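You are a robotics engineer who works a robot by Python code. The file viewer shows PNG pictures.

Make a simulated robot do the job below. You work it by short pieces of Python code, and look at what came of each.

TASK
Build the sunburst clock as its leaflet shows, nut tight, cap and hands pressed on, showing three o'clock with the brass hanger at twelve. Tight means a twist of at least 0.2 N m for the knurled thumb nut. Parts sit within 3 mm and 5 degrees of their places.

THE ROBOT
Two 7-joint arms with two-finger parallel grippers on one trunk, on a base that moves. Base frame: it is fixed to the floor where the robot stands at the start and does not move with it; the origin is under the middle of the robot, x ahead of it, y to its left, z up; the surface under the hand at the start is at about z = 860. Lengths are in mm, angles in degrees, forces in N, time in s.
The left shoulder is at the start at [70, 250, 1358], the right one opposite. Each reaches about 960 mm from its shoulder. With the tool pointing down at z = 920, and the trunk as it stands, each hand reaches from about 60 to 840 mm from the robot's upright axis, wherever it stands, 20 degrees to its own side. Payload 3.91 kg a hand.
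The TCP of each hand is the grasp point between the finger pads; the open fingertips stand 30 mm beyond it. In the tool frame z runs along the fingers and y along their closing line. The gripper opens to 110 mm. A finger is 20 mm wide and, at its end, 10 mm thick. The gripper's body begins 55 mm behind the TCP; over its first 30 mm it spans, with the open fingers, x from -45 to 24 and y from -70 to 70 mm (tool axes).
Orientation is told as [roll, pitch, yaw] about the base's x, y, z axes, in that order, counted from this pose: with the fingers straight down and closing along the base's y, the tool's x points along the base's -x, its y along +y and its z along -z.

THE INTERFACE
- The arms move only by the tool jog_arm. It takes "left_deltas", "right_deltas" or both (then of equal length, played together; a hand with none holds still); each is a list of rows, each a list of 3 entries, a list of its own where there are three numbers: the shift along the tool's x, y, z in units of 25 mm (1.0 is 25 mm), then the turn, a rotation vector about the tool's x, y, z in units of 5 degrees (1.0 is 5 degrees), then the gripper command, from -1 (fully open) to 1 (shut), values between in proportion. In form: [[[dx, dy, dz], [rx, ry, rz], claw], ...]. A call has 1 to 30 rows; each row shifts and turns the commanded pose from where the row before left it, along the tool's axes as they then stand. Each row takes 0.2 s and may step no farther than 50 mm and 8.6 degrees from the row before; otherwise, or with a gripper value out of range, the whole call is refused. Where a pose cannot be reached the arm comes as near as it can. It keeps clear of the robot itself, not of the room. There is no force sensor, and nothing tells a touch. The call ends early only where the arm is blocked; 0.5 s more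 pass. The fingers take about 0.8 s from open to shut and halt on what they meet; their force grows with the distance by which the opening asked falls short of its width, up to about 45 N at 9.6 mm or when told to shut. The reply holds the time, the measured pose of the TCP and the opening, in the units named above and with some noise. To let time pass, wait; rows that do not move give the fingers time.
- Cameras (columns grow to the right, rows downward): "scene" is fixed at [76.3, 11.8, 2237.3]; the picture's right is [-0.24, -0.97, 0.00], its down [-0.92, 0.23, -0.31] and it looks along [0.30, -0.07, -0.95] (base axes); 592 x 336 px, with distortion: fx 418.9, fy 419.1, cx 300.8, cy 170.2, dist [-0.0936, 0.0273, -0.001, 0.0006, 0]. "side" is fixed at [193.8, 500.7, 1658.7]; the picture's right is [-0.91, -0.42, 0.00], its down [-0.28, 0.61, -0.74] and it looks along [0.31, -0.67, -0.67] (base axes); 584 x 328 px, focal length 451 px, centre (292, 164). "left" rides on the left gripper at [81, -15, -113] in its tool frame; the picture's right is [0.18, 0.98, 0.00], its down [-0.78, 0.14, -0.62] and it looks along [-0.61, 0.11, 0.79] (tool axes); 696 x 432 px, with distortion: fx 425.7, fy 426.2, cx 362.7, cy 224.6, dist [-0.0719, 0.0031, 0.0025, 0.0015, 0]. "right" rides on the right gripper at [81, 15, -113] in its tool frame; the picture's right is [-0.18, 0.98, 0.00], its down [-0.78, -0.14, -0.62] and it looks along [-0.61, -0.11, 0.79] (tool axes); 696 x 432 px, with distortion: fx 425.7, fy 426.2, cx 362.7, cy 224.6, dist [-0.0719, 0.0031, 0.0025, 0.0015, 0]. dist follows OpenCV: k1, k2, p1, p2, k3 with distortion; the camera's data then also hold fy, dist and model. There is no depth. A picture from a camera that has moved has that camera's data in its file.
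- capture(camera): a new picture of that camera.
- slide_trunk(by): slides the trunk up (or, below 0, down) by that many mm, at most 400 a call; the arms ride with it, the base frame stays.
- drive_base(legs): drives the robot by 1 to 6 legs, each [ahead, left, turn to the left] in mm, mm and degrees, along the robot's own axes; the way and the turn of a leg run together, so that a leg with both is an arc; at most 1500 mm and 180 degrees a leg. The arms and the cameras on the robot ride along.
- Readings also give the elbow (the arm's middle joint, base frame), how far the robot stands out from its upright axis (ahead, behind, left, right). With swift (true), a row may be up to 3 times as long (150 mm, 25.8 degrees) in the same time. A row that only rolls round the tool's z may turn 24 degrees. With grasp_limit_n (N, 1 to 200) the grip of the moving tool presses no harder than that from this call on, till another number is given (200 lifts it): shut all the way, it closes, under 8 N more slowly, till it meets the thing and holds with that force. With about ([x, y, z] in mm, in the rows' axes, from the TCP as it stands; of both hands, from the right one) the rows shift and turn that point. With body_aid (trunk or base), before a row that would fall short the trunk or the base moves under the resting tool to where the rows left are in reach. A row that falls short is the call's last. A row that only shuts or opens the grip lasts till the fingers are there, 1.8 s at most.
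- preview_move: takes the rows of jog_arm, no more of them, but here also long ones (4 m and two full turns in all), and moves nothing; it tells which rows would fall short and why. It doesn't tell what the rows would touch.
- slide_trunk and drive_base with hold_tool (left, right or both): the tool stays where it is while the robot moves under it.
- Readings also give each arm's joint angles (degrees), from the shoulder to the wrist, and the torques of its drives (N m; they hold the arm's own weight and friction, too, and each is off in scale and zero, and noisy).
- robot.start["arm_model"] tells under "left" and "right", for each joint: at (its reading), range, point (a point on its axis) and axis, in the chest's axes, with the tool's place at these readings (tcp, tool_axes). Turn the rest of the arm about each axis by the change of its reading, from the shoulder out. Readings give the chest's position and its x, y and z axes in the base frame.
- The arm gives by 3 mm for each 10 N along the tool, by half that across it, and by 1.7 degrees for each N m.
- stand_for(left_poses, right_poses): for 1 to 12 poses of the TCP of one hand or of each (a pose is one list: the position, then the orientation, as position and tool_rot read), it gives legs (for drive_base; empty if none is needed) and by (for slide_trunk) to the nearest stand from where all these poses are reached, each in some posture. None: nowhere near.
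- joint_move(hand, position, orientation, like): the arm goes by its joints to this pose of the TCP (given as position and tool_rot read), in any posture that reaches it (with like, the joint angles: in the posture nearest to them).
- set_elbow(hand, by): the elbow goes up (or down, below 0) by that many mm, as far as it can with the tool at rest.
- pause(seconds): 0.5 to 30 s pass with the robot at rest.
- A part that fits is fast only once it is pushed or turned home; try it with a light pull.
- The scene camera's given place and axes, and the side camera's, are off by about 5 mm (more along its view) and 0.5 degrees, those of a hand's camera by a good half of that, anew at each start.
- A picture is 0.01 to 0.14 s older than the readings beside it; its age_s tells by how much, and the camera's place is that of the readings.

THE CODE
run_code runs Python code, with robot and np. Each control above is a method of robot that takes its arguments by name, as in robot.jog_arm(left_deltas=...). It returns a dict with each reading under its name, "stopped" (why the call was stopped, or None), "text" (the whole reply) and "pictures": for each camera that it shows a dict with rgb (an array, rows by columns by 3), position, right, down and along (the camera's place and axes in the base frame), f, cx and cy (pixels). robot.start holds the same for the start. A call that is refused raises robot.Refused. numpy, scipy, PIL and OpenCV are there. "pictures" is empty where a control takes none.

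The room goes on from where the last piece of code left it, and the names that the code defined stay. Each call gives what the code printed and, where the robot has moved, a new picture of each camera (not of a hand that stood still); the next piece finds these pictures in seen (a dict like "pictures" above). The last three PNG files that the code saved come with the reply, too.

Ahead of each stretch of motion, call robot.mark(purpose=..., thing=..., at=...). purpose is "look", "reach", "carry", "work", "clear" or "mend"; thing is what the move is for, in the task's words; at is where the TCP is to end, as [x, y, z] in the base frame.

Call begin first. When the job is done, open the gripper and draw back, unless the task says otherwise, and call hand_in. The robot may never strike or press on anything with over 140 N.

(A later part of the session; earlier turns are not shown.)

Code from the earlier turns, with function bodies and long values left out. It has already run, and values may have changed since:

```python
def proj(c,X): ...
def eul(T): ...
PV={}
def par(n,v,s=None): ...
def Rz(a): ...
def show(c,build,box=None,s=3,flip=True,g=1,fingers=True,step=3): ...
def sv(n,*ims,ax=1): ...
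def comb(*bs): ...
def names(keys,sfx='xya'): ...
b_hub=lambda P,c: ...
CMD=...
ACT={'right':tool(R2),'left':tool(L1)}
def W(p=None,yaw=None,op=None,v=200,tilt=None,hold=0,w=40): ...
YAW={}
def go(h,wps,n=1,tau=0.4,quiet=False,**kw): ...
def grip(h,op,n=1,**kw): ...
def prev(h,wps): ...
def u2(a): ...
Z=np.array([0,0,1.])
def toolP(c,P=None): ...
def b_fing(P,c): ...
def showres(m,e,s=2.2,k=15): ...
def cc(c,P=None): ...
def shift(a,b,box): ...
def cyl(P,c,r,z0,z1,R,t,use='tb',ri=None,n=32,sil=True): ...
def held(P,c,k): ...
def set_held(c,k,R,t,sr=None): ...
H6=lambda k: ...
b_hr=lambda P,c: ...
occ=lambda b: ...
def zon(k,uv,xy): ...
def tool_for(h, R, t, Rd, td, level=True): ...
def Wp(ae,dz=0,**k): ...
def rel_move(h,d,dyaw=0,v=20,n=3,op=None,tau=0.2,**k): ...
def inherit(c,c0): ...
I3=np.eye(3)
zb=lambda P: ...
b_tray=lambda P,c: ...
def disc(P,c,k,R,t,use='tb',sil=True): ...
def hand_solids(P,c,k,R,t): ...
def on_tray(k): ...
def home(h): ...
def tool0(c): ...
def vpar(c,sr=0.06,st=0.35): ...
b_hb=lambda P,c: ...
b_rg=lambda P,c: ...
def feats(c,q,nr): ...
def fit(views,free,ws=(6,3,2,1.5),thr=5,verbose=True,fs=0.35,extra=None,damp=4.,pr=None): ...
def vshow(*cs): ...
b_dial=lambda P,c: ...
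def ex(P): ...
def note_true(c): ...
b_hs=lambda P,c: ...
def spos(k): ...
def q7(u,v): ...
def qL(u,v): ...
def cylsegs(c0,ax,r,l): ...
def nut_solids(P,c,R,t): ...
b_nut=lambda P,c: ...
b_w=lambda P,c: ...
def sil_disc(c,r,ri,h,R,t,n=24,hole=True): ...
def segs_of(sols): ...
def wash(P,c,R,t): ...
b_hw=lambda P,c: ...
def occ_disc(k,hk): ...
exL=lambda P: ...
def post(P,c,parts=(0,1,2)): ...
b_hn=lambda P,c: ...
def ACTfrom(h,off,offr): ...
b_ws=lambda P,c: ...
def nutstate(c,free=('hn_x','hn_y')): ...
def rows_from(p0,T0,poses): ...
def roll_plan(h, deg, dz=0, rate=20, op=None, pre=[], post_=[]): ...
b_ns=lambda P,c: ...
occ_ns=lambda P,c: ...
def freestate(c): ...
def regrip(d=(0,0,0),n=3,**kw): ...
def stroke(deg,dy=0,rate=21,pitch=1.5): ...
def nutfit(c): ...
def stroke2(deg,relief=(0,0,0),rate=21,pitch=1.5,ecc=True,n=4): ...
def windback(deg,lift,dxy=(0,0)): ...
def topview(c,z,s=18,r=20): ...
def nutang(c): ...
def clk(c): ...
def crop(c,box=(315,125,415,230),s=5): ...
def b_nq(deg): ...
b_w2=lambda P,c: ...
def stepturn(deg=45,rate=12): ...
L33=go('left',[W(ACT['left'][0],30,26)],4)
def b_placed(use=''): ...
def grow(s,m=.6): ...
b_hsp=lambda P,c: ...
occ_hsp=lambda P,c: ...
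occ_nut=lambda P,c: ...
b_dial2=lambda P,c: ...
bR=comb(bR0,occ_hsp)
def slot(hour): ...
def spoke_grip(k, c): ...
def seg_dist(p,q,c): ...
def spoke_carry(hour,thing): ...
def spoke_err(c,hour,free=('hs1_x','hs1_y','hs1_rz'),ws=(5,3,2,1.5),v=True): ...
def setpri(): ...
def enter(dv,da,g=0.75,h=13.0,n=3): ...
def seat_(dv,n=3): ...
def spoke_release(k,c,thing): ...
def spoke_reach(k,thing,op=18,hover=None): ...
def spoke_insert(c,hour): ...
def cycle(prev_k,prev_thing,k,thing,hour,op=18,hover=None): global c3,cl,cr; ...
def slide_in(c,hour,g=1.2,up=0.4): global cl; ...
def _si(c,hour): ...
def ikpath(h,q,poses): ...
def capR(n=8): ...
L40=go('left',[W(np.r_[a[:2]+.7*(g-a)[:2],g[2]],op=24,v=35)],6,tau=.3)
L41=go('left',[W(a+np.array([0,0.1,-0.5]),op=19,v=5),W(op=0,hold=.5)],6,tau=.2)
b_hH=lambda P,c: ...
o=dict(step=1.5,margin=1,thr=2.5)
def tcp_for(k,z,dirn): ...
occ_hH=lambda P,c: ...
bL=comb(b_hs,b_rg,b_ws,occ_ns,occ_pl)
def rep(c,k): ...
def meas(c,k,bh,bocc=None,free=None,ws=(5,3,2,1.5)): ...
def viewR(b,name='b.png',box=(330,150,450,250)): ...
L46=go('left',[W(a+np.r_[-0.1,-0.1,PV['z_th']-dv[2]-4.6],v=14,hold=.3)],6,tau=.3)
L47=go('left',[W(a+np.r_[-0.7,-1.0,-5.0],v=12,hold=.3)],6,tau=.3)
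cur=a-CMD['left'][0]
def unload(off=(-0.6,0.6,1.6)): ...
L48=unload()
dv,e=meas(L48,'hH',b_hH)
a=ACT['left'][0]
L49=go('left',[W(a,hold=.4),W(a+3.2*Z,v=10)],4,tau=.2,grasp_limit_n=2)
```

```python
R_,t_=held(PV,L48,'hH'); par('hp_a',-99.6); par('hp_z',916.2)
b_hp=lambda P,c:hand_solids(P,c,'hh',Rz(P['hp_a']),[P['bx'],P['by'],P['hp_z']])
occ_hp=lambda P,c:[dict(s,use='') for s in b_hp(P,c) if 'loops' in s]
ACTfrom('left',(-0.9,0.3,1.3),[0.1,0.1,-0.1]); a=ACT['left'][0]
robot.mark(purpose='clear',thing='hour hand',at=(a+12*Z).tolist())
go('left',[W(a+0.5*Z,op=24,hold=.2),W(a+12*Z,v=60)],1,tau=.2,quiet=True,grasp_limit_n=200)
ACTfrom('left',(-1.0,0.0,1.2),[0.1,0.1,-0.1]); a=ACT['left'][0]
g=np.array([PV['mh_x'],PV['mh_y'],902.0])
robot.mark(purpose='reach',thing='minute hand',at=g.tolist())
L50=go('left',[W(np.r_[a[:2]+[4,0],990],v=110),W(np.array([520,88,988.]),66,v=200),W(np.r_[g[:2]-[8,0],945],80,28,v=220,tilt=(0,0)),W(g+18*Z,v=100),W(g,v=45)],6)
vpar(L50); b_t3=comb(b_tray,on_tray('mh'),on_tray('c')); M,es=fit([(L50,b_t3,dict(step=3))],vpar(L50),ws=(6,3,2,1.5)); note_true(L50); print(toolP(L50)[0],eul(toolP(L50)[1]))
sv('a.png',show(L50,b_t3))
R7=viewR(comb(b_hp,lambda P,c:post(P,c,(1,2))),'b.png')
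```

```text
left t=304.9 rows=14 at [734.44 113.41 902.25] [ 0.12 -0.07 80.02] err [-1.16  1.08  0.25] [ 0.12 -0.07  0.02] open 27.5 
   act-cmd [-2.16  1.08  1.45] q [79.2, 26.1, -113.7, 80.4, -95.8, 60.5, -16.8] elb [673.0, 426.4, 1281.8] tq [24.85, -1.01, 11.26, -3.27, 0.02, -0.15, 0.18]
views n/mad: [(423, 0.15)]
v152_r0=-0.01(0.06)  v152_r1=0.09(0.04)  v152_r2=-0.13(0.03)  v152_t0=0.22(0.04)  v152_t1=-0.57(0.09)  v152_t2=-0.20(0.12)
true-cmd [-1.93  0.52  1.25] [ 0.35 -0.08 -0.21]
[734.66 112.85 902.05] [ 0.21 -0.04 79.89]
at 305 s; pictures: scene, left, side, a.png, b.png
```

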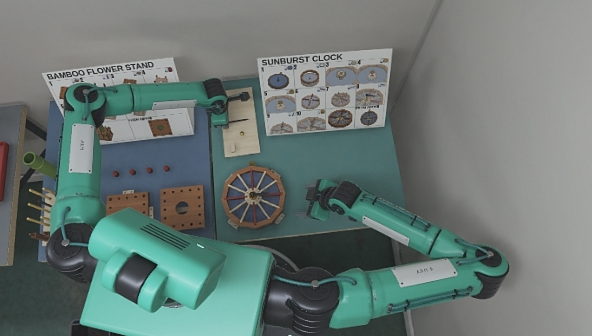

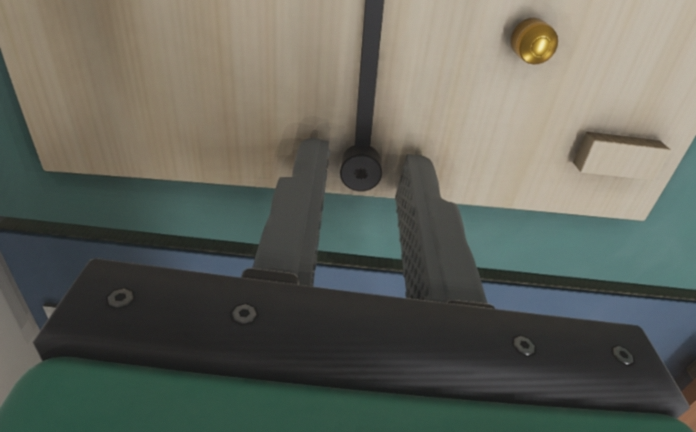

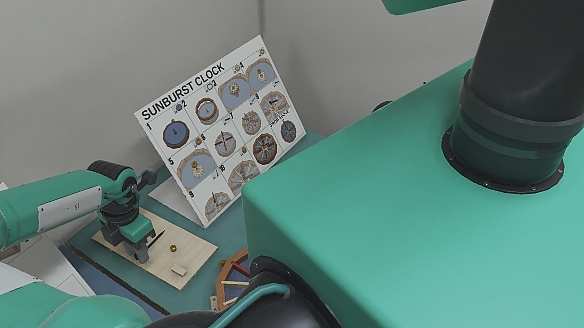

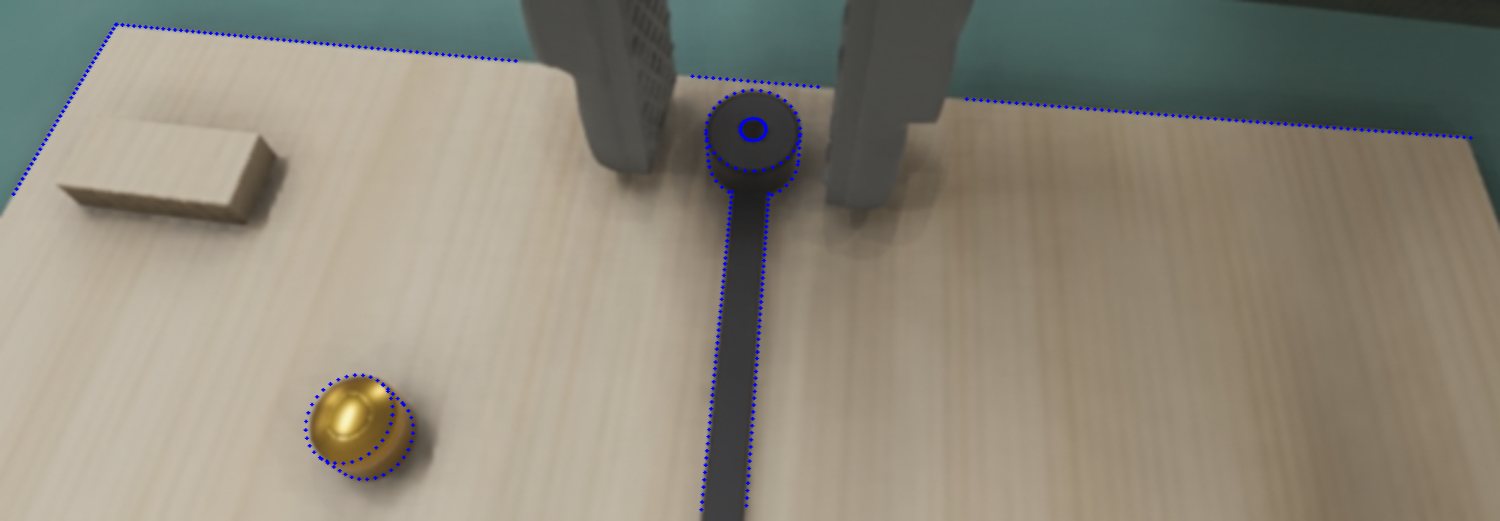

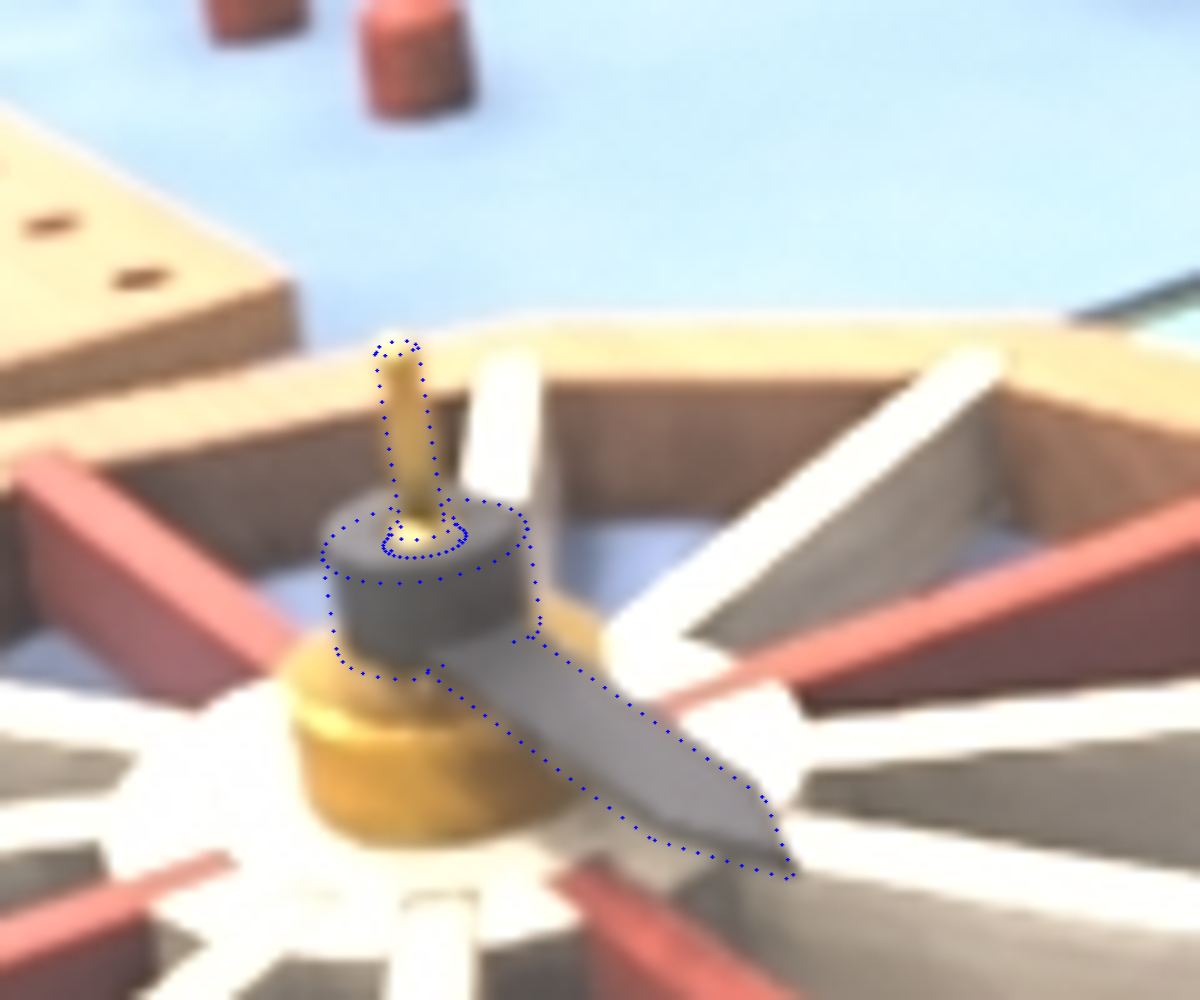

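```python
fit([(L50,on_tray('mh'),o)],names(['mh'])+['mh_R','mh_r','mh_w'],ws=(2,1.5))
a=ACT['left'][0]
L51=go('left',[W(a+np.array([0.5,-0.3,-1.6]),op=20,v=6),W(op=0,hold=.5)],6,tau=.2)
vpar(L51); b_rest=comb(b_tray,on_tray('c'))
M,es=fit([(L51,b_rest,dict(step=3))],vpar(L51),ws=(5,3,2,1.5)); note_true(L51)
print(set_held(L51,'hM',Rz(PV['mh_a']),[PV['mh_x'],PV['mh_y'],zb(PV)]))
b_hM=lambda P,c:hand_solids(P,c,'mh',*held(P,c,'hM'))
M,es=fit([(L51,b_hM,o)],['hM_x','hM_y','hM_rz'],ws=(5,3,2,1.5))
sv('a.png',show(L51,b_hM,box=(330,135,400,205),s=14,g=.55,step=2,fingers=False))
sv('b.png',show(L50,on_tray('mh'),box=(330,135,400,205),s=14,g=.55,step=2,fingers=False))
```

```text
views n/mad: [(291, 0.11)]
mh_x=735.59(0.05)  mh_y=112.48(0.10)  mh_a=-94.28(0.09)  mh_R=7.71(0.07)  mh_r=2.27(0.15)  mh_w=6.07(0.05)
left t=307.0 rows=6 at [735.43 112.97 901.6 ] [-0.19 -0.27 79.93] err [0.27 0.42 1.15] [-0.4  -0.23  0.04] open 14.7 
   act-cmd [-1.67  0.94  2.4 ] q [79.2, 26.0, -113.9, 80.3, -96.2, 60.4, -16.7] elb [673.0, 426.4, 1281.8] tq [23.55, -0.24, 10.49, -2.99, 0.18, 0.08, 0.25]
views n/mad: [(246, 0.12)]
v154_r0=-0.02(0.06)  v154_r1=-0.01(0.04)  v154_r2=-0.11(0.04)  v154_t0=0.14(0.15)  v154_t1=0.03(0.12)  v154_t2=-0.84(0.17)
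true-cmd [-1.52  0.97  1.55] [-0.07 -0.29 -0.28]
(array([ -0.65,   0.  , -32.58]), array([  -0.23,   -0.23, -174.1 ]))
views n/mad: [(250, 0.1)]
hM_x=-0.58(0.13)  hM_y=0.08(0.06)  hM_rz=-173.69(0.10)
at 307 s; pictures: scene, left, side, a.png, b.png
```

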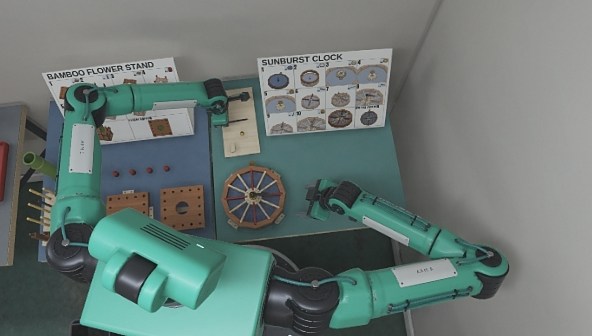

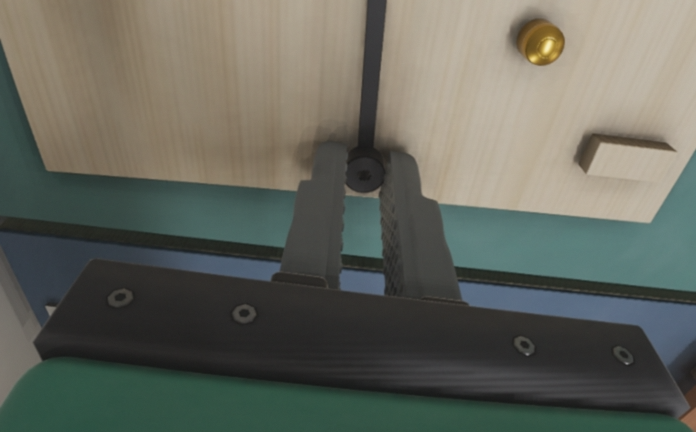

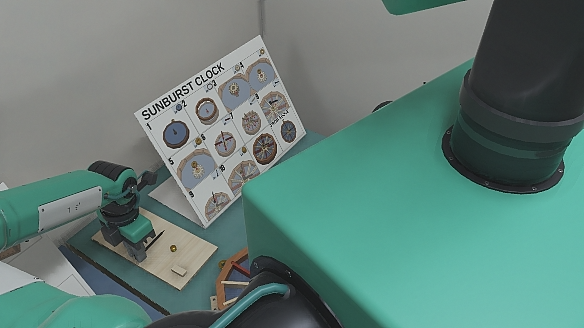

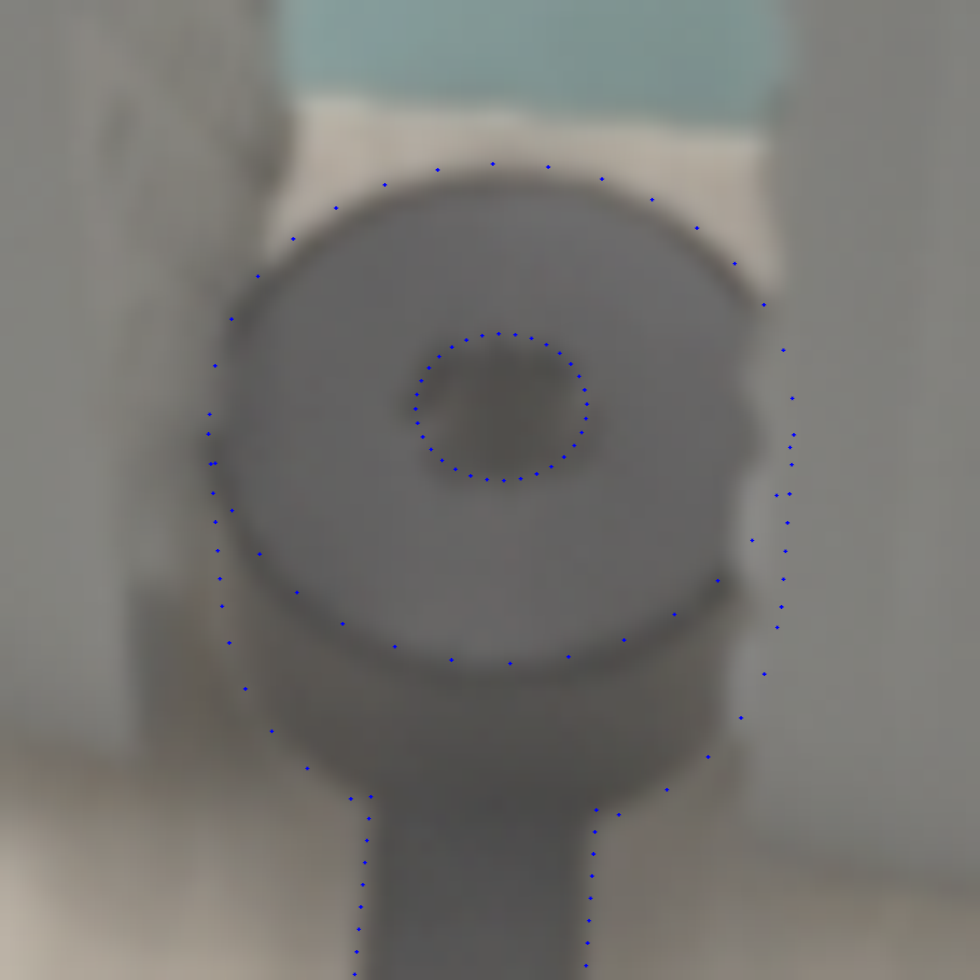

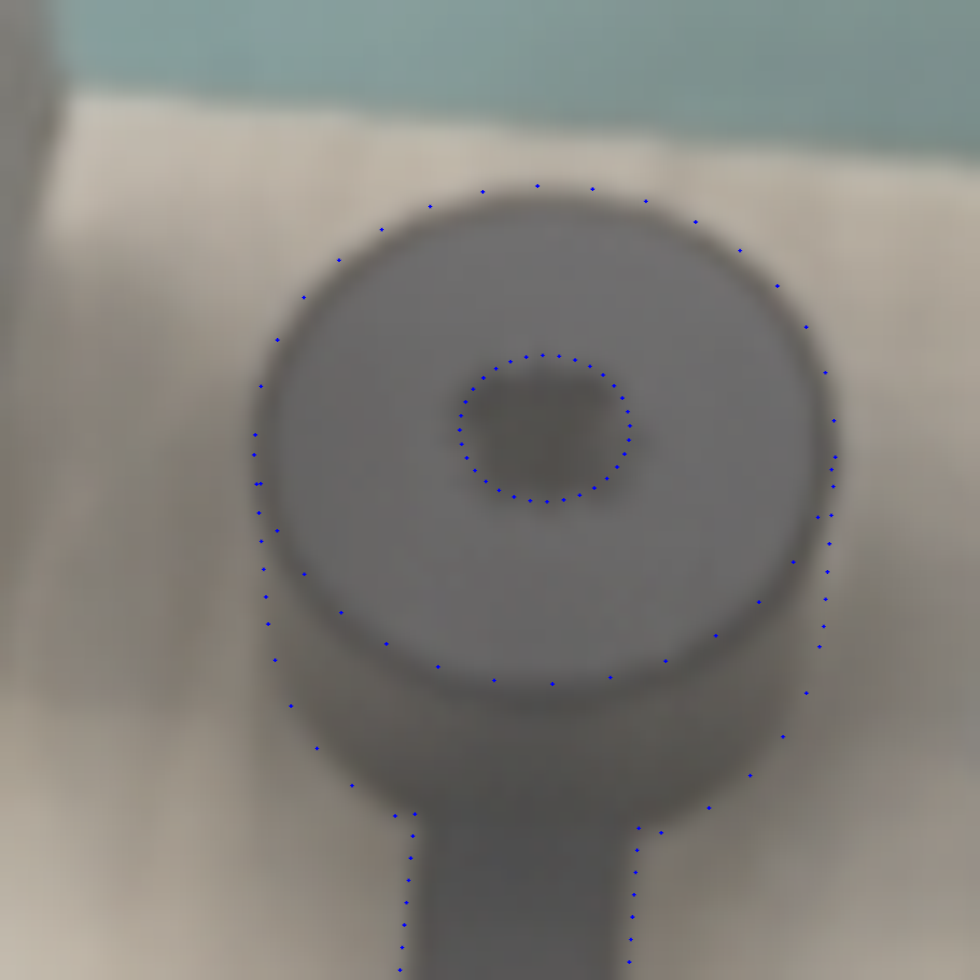

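```python
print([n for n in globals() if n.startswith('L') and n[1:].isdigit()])
vs=[(c_,on_tray('mh'),o) for c_ in (L33,L40,L41,L50)]
M,es=fit(vs+[(L51,b_hM,o)],names(['mh'])+['mh_R','mh_r','mh_w','mh_h','hM_x','hM_y','hM_rz'],ws=(2,1.5,1.5))
def b_top(k): return lambda P,c:disc(P,c,k,I3,[P[k+'_x'],P[k+'_y'],zb(P)],use='t',sil=False)
ims=[show(c_,on_tray('mh'),box=tuple(int(v) for v in np.r_[proj(cc(c_),np.array([[PV['mh_x'],PV['mh_y'],872.]]))[0]-32,proj(cc(c_),np.array([[PV['mh_x'],PV['mh_y'],872.]]))[0]+32]),s=8,g=.55,step=2) for c_ in (L33,L40,L50)]
sv('a.png',np.hstack([i[:500,:500] for i in ims]))
```

```text
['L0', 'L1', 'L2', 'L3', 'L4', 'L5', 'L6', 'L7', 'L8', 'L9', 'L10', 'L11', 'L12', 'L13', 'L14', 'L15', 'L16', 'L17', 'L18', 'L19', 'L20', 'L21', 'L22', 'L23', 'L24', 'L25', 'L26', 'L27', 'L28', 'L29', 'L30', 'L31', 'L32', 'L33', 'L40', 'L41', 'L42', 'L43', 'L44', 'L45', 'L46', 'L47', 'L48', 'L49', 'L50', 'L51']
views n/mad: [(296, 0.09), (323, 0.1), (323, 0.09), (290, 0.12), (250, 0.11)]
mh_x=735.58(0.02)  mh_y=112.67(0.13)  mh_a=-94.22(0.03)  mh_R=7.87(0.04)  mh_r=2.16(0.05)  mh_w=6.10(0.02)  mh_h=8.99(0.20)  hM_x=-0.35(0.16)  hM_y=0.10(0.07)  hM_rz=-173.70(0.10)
at 307 s; pictures: a.png
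```

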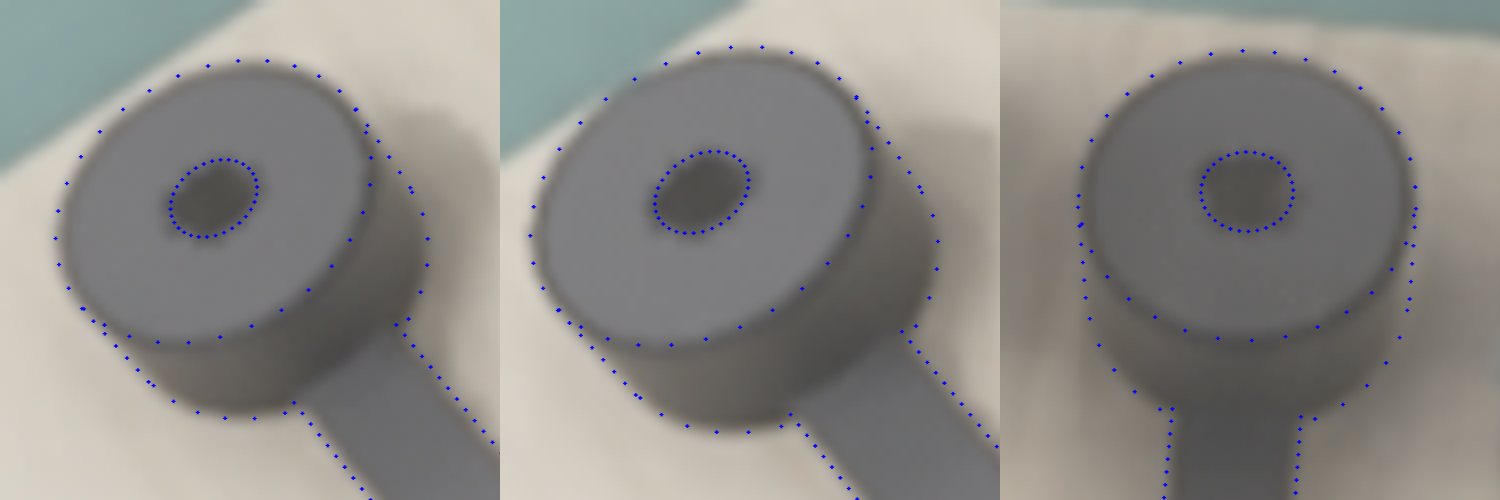

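```python
PV['hh_h']=9.0; PV['hh_R']=7.9
ACTfrom('left',(-1.2,0.2,1.6),[0.1,0.0,-0.1]); a=ACT['left'][0]
tg,yw=tcp_for('hM',PV['z_s2']+4.0,-9.45); print(tg,yw)
robot.mark(purpose='carry',thing='minute hand',at=tcp_for('hM',PV['z_s1'],-9.45)[0].tolist())
L52=go('left',[W(a+22*Z,v=80),W(np.array([670,106,972.]),92,v=170),W(np.r_[tg[:2]+[6,1],992],yw,v=190,tilt=(0,0),w=41),W(tg+5*Z,v=45),W(tg,v=18)],6)
dv,e=meas(L52,'hM',b_hM,occ_hp,ws=(6,3,2,1.5))
sv('a.png',show(L52,comb(bL,b_hM,b_hp,lambda P,c:post(P,c,(2,)))))
sv('c.png',show(L52,b_hM,box=(330,135,400,205),s=14,g=.55,step=2,fingers=False))
R8=viewR(lambda P,c:post(P,c,(2,))+b_hp(P,c)+hand_solids(P,c,'mh',*held(P,L52,'hM')),box=(290,160,450,260))
```

```text
[439.74  74.26 977.13] 164.24746878742607
left t=310.8 rows=18 at [440.32  75.38 978.47] [ -0.16   0.05 164.69] err [0.57 1.13 1.34] [-0.16  0.05  0.44] open 14.7 
   act-cmd [-0.63  1.33  2.94] q [76.1, 15.6, -108.1, 116.8, -112.4, 77.5, 115.9] elb [660.3, 359.1, 1256.8] tq [19.47, -2.1, 11.37, -0.45, 0.07, 0.02, 0.26]
  clock fit 647 0.22
true-cmd [-0.22  1.03  2.35] [-0.17  0.01  0.3 ]
  off axis 1.07 0.91  bottom z 945.30  dir -9.05 tilt -0.05 -0.36
at 311 s; pictures: scene, left, side, a.png, c.png, b.png
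```

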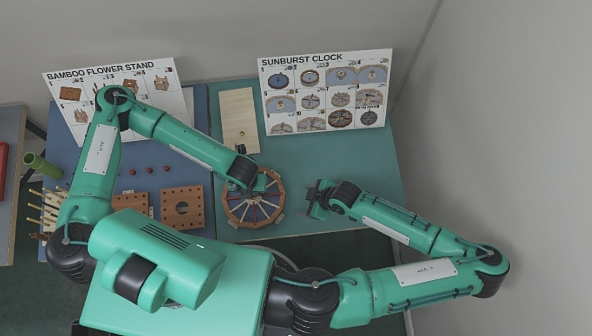

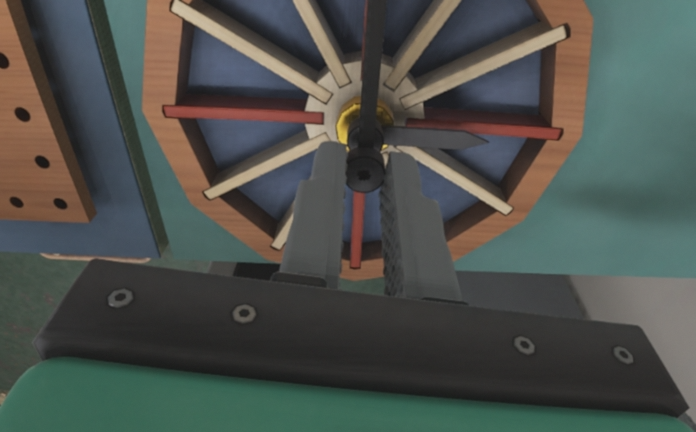

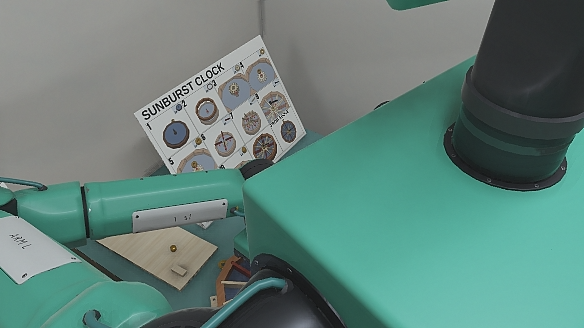

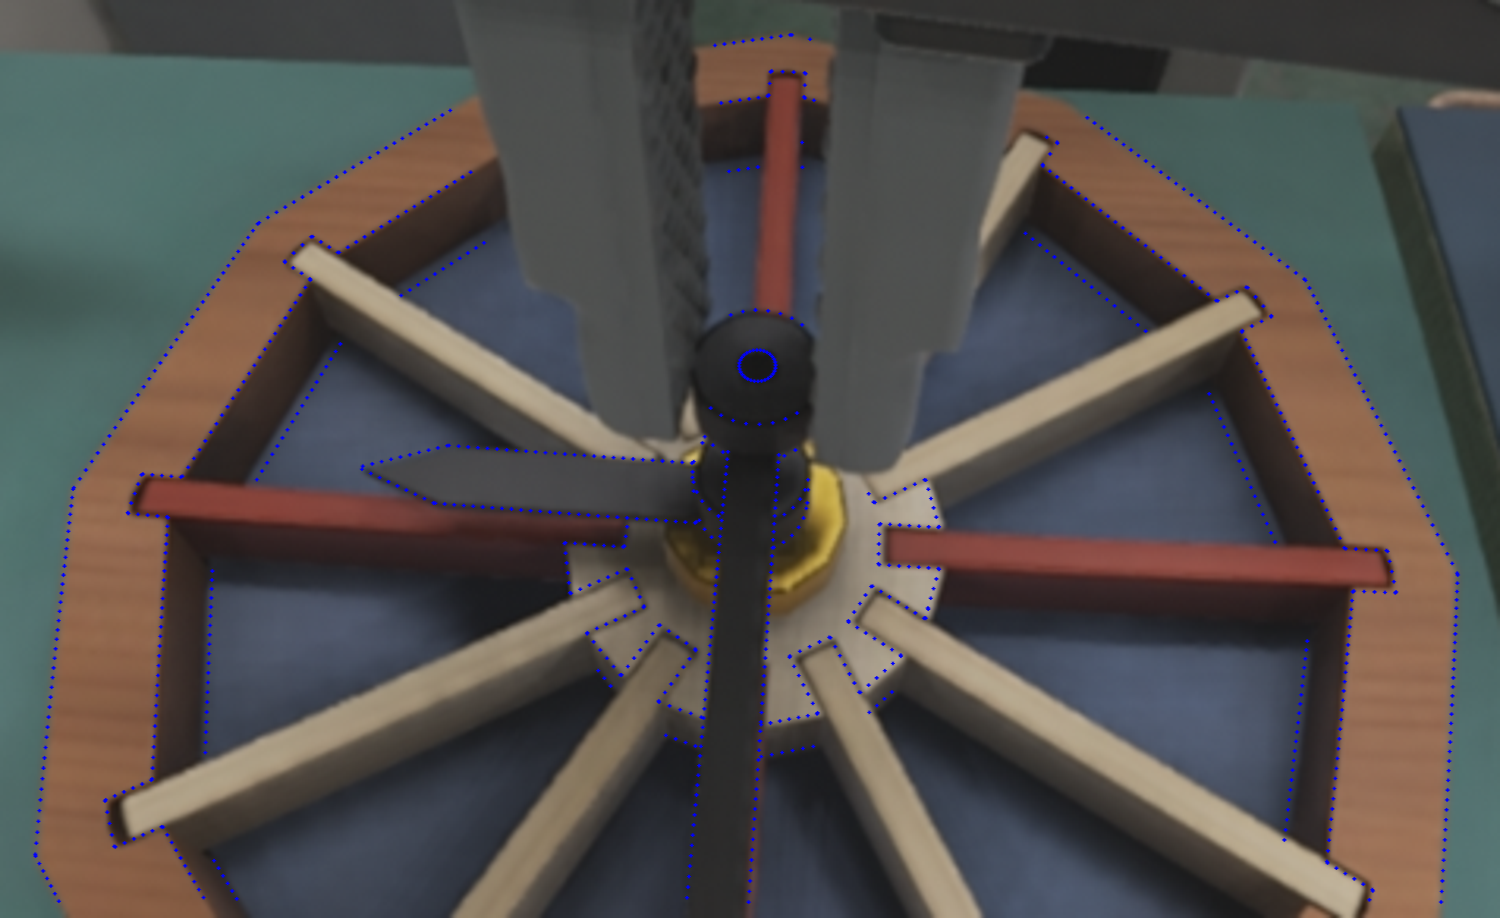

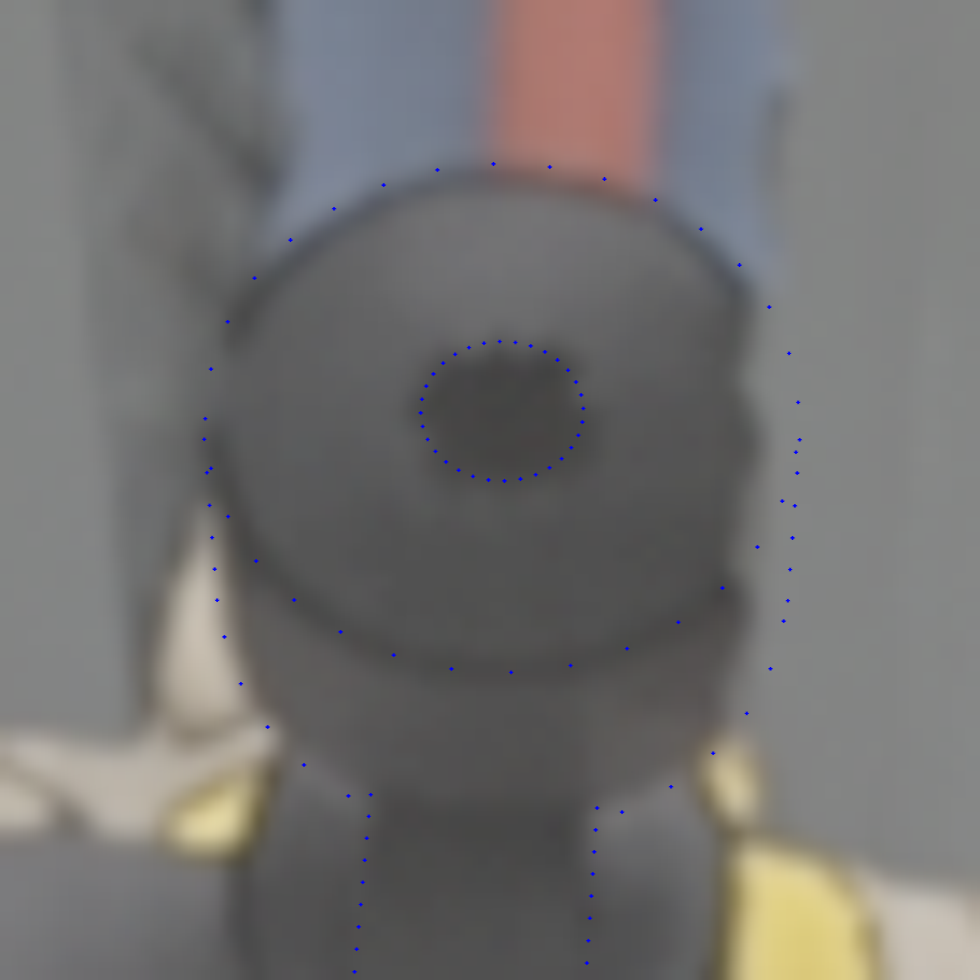

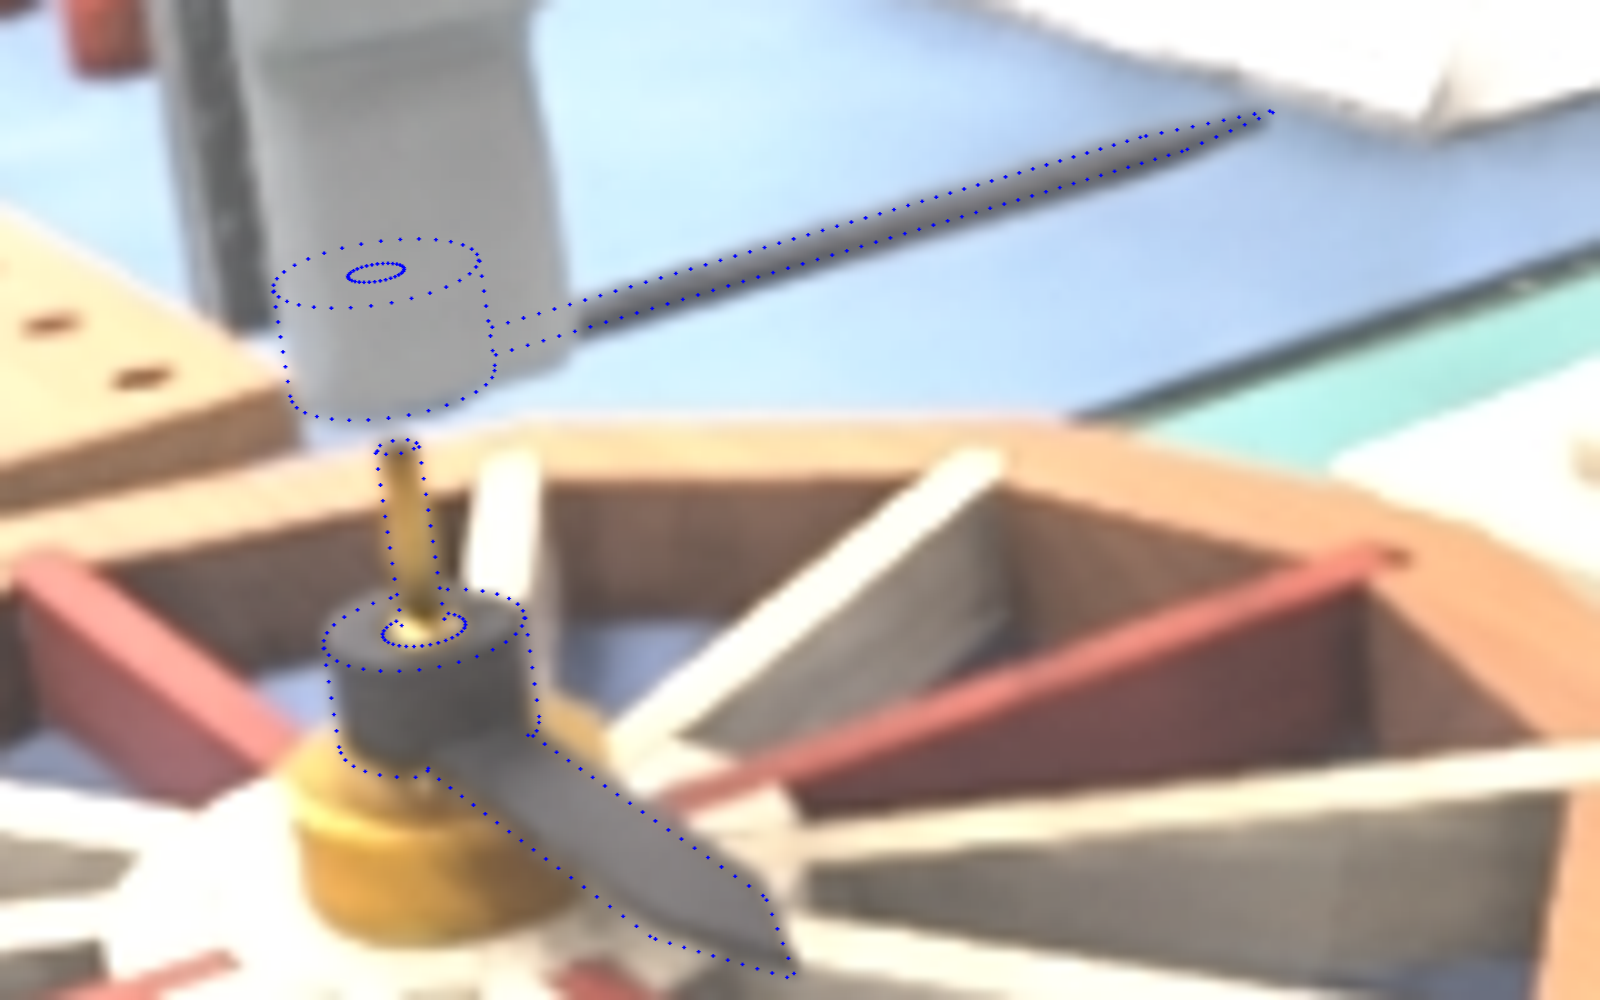

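```python
a=ACT['left'][0]; d=np.array([-0.58,-0.52])
L53=go('left',[W(a+np.r_[d,942.8-dv[2]],YAW['left']-.3,v=6),W(a+np.r_[d,938.6-dv[2]],v=8)],6,tau=.3)
dv,e=meas(L53,'hM',b_hM,occ_hp)
sv('c.png',show(L53,comb(b_hM,lambda P,c:post(P,c,(2,))),box=(330,135,400,205),s=14,g=.55,step=2,fingers=False))
R8=viewR(lambda P,c:post(P,c,(2,))+b_hp(P,c)+hand_solids(P,c,'mh',*held(P,L53,'hM')),box=(290,160,450,260))
```

```text
left t=312.5 rows=7 at [440.12  73.86 970.45] [  0.01  -0.17 163.63] err [-0.03 -0.7  -0.73] [ 0.19 -0.28 -0.31] open 14.7 
   act-cmd [-0.25  0.32  1.62] q [75.5, 15.4, -108.6, 116.2, -113.2, 76.9, 114.8] elb [657.3, 359.7, 1253.0] tq [19.21, -2.4, 11.59, -0.05, -0.01, -0.23, 0.24]
  clock fit 638 0.24
true-cmd [-0.17  0.75  1.34] [-0.04 -0.23 -0.06]
  off axis 0.38 0.08  bottom z 937.59  dir -10.11 tilt -0.16 -0.10
at 312 s; pictures: scene, left, side, c.png, b.png
```

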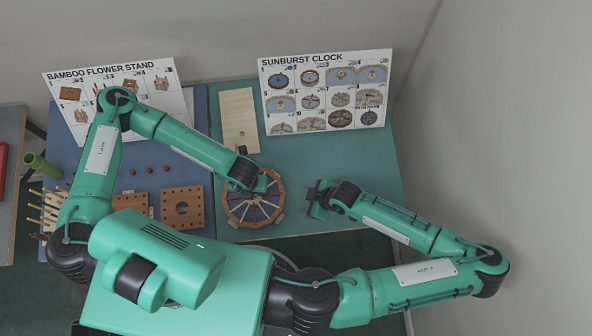

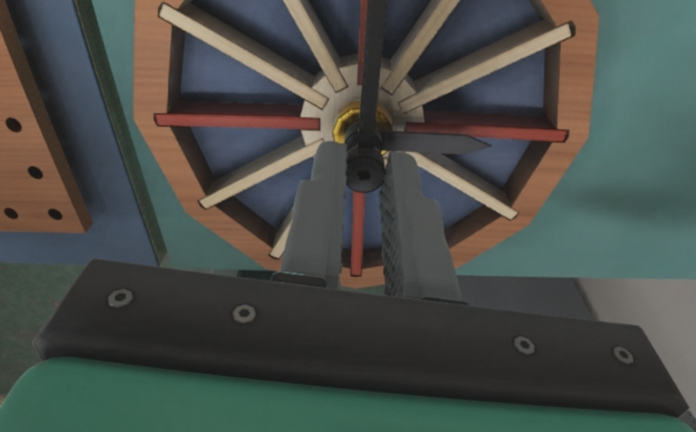

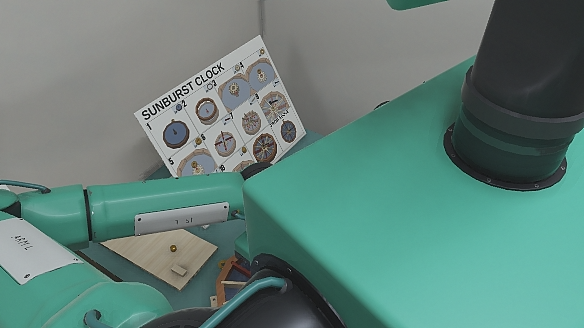

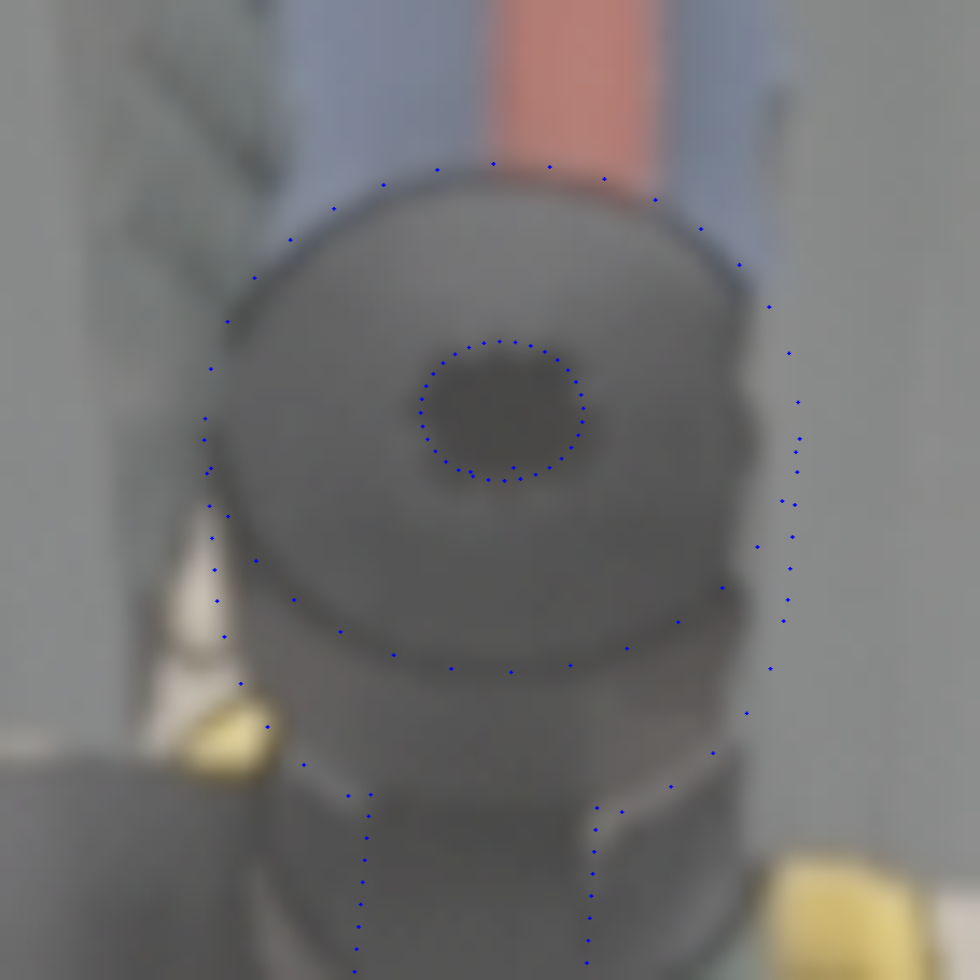

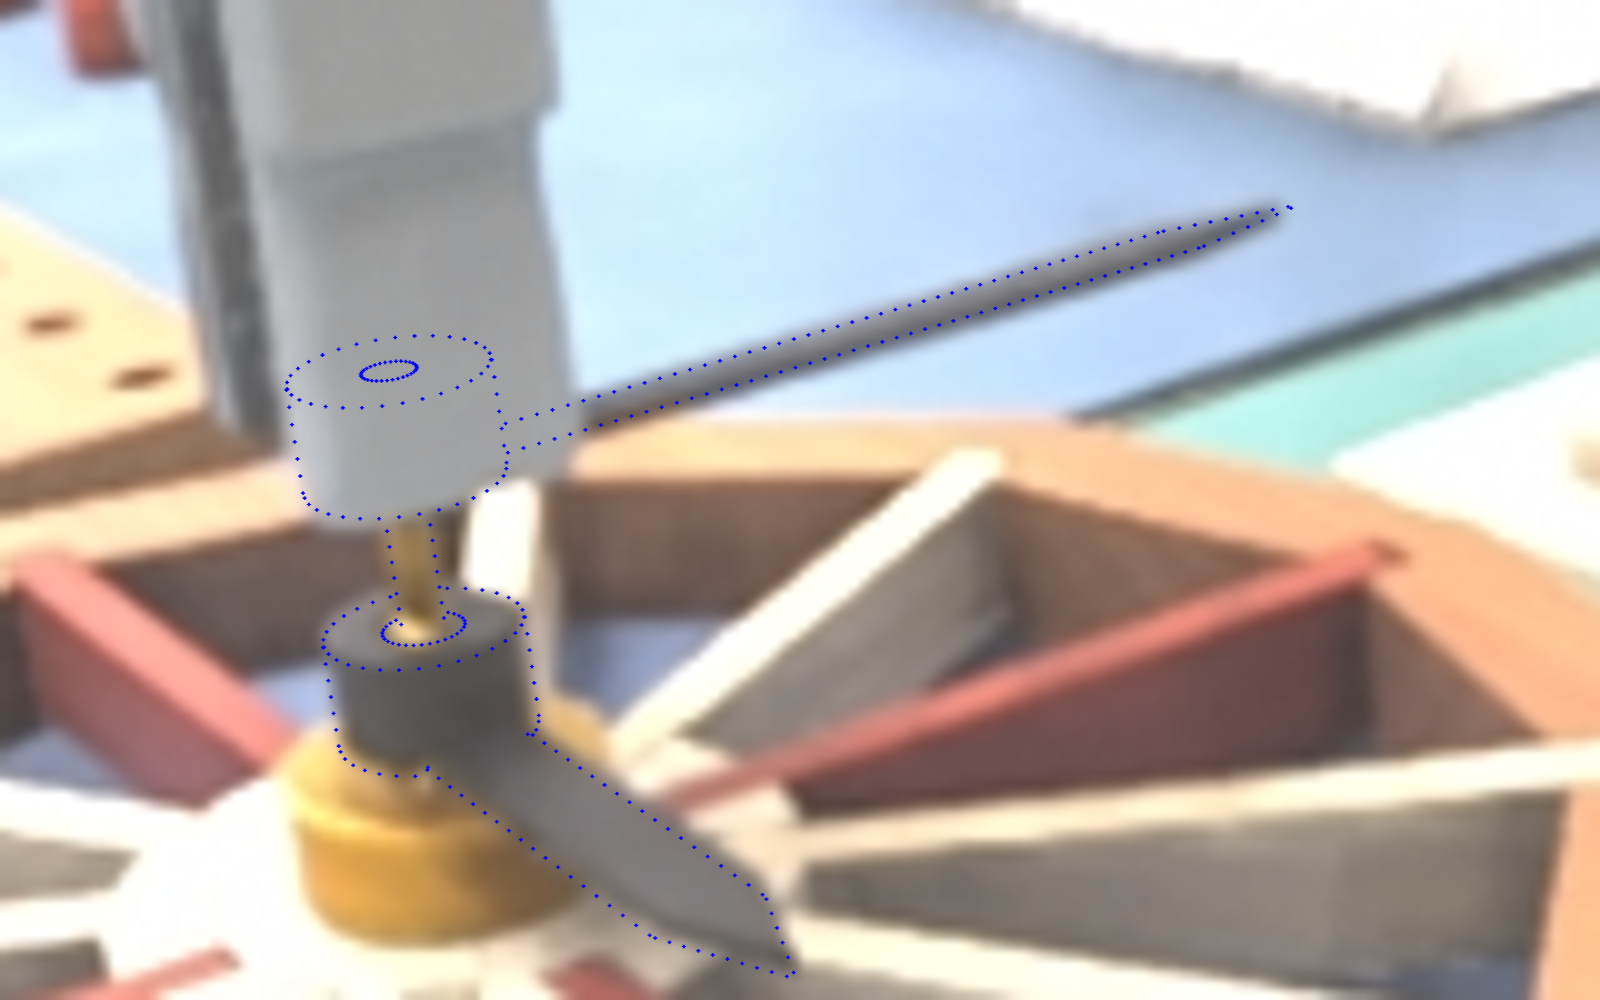

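```python
a=ACT['left'][0]; dz=PV['z_s1']-dv[2]
robot.mark(purpose='work',thing='minute hand',at=(a+dz*Z).tolist())
L54=go('left',[W(a+np.r_[-0.2,-0.05,dz],YAW['left']+.3,v=18),W(a+np.r_[-1.1,-1.25,dz-9],v=14,hold=.3)],6,tau=.3)
dv,e=meas(L54,'hM',b_hM,occ_hp)
sv('c.png',show(L54,comb(b_hM,lambda P,c:post(P,c,(2,))),box=(330,135,400,205),s=14,g=.55,step=2,fingers=False))
R9=viewR(lambda P,c:post(P,c,(2,))+b_hp(P,c)+hand_solids(P,c,'mh',*held(P,L54,'hM')),box=(290,160,450,260))
```

```text
left t=314.5 rows=10 at [439.04  73.75 959.14] [ -0.24   0.14 164.15] err [-0.06  0.7   9.99] [-0.19  0.28 -0.1 ] open 14.7 
   act-cmd [-0.23  1.46 11.34] q [74.7, 14.8, -109.8, 114.8, -114.2, 76.0, 115.1] elb [657.9, 356.1, 1250.3] tq [12.26, -3.82, 5.8, -2.66, -0.03, -1.59, 0.24]
  clock fit 652 0.22
true-cmd [ 0.55  2.17 11.08] [-0.31  0.1  -0.21]
  off axis 0.23 0.35  bottom z 926.30  dir -9.61 tilt 0.08 -0.47
at 315 s; pictures: scene, left, side, c.png, b.png
```

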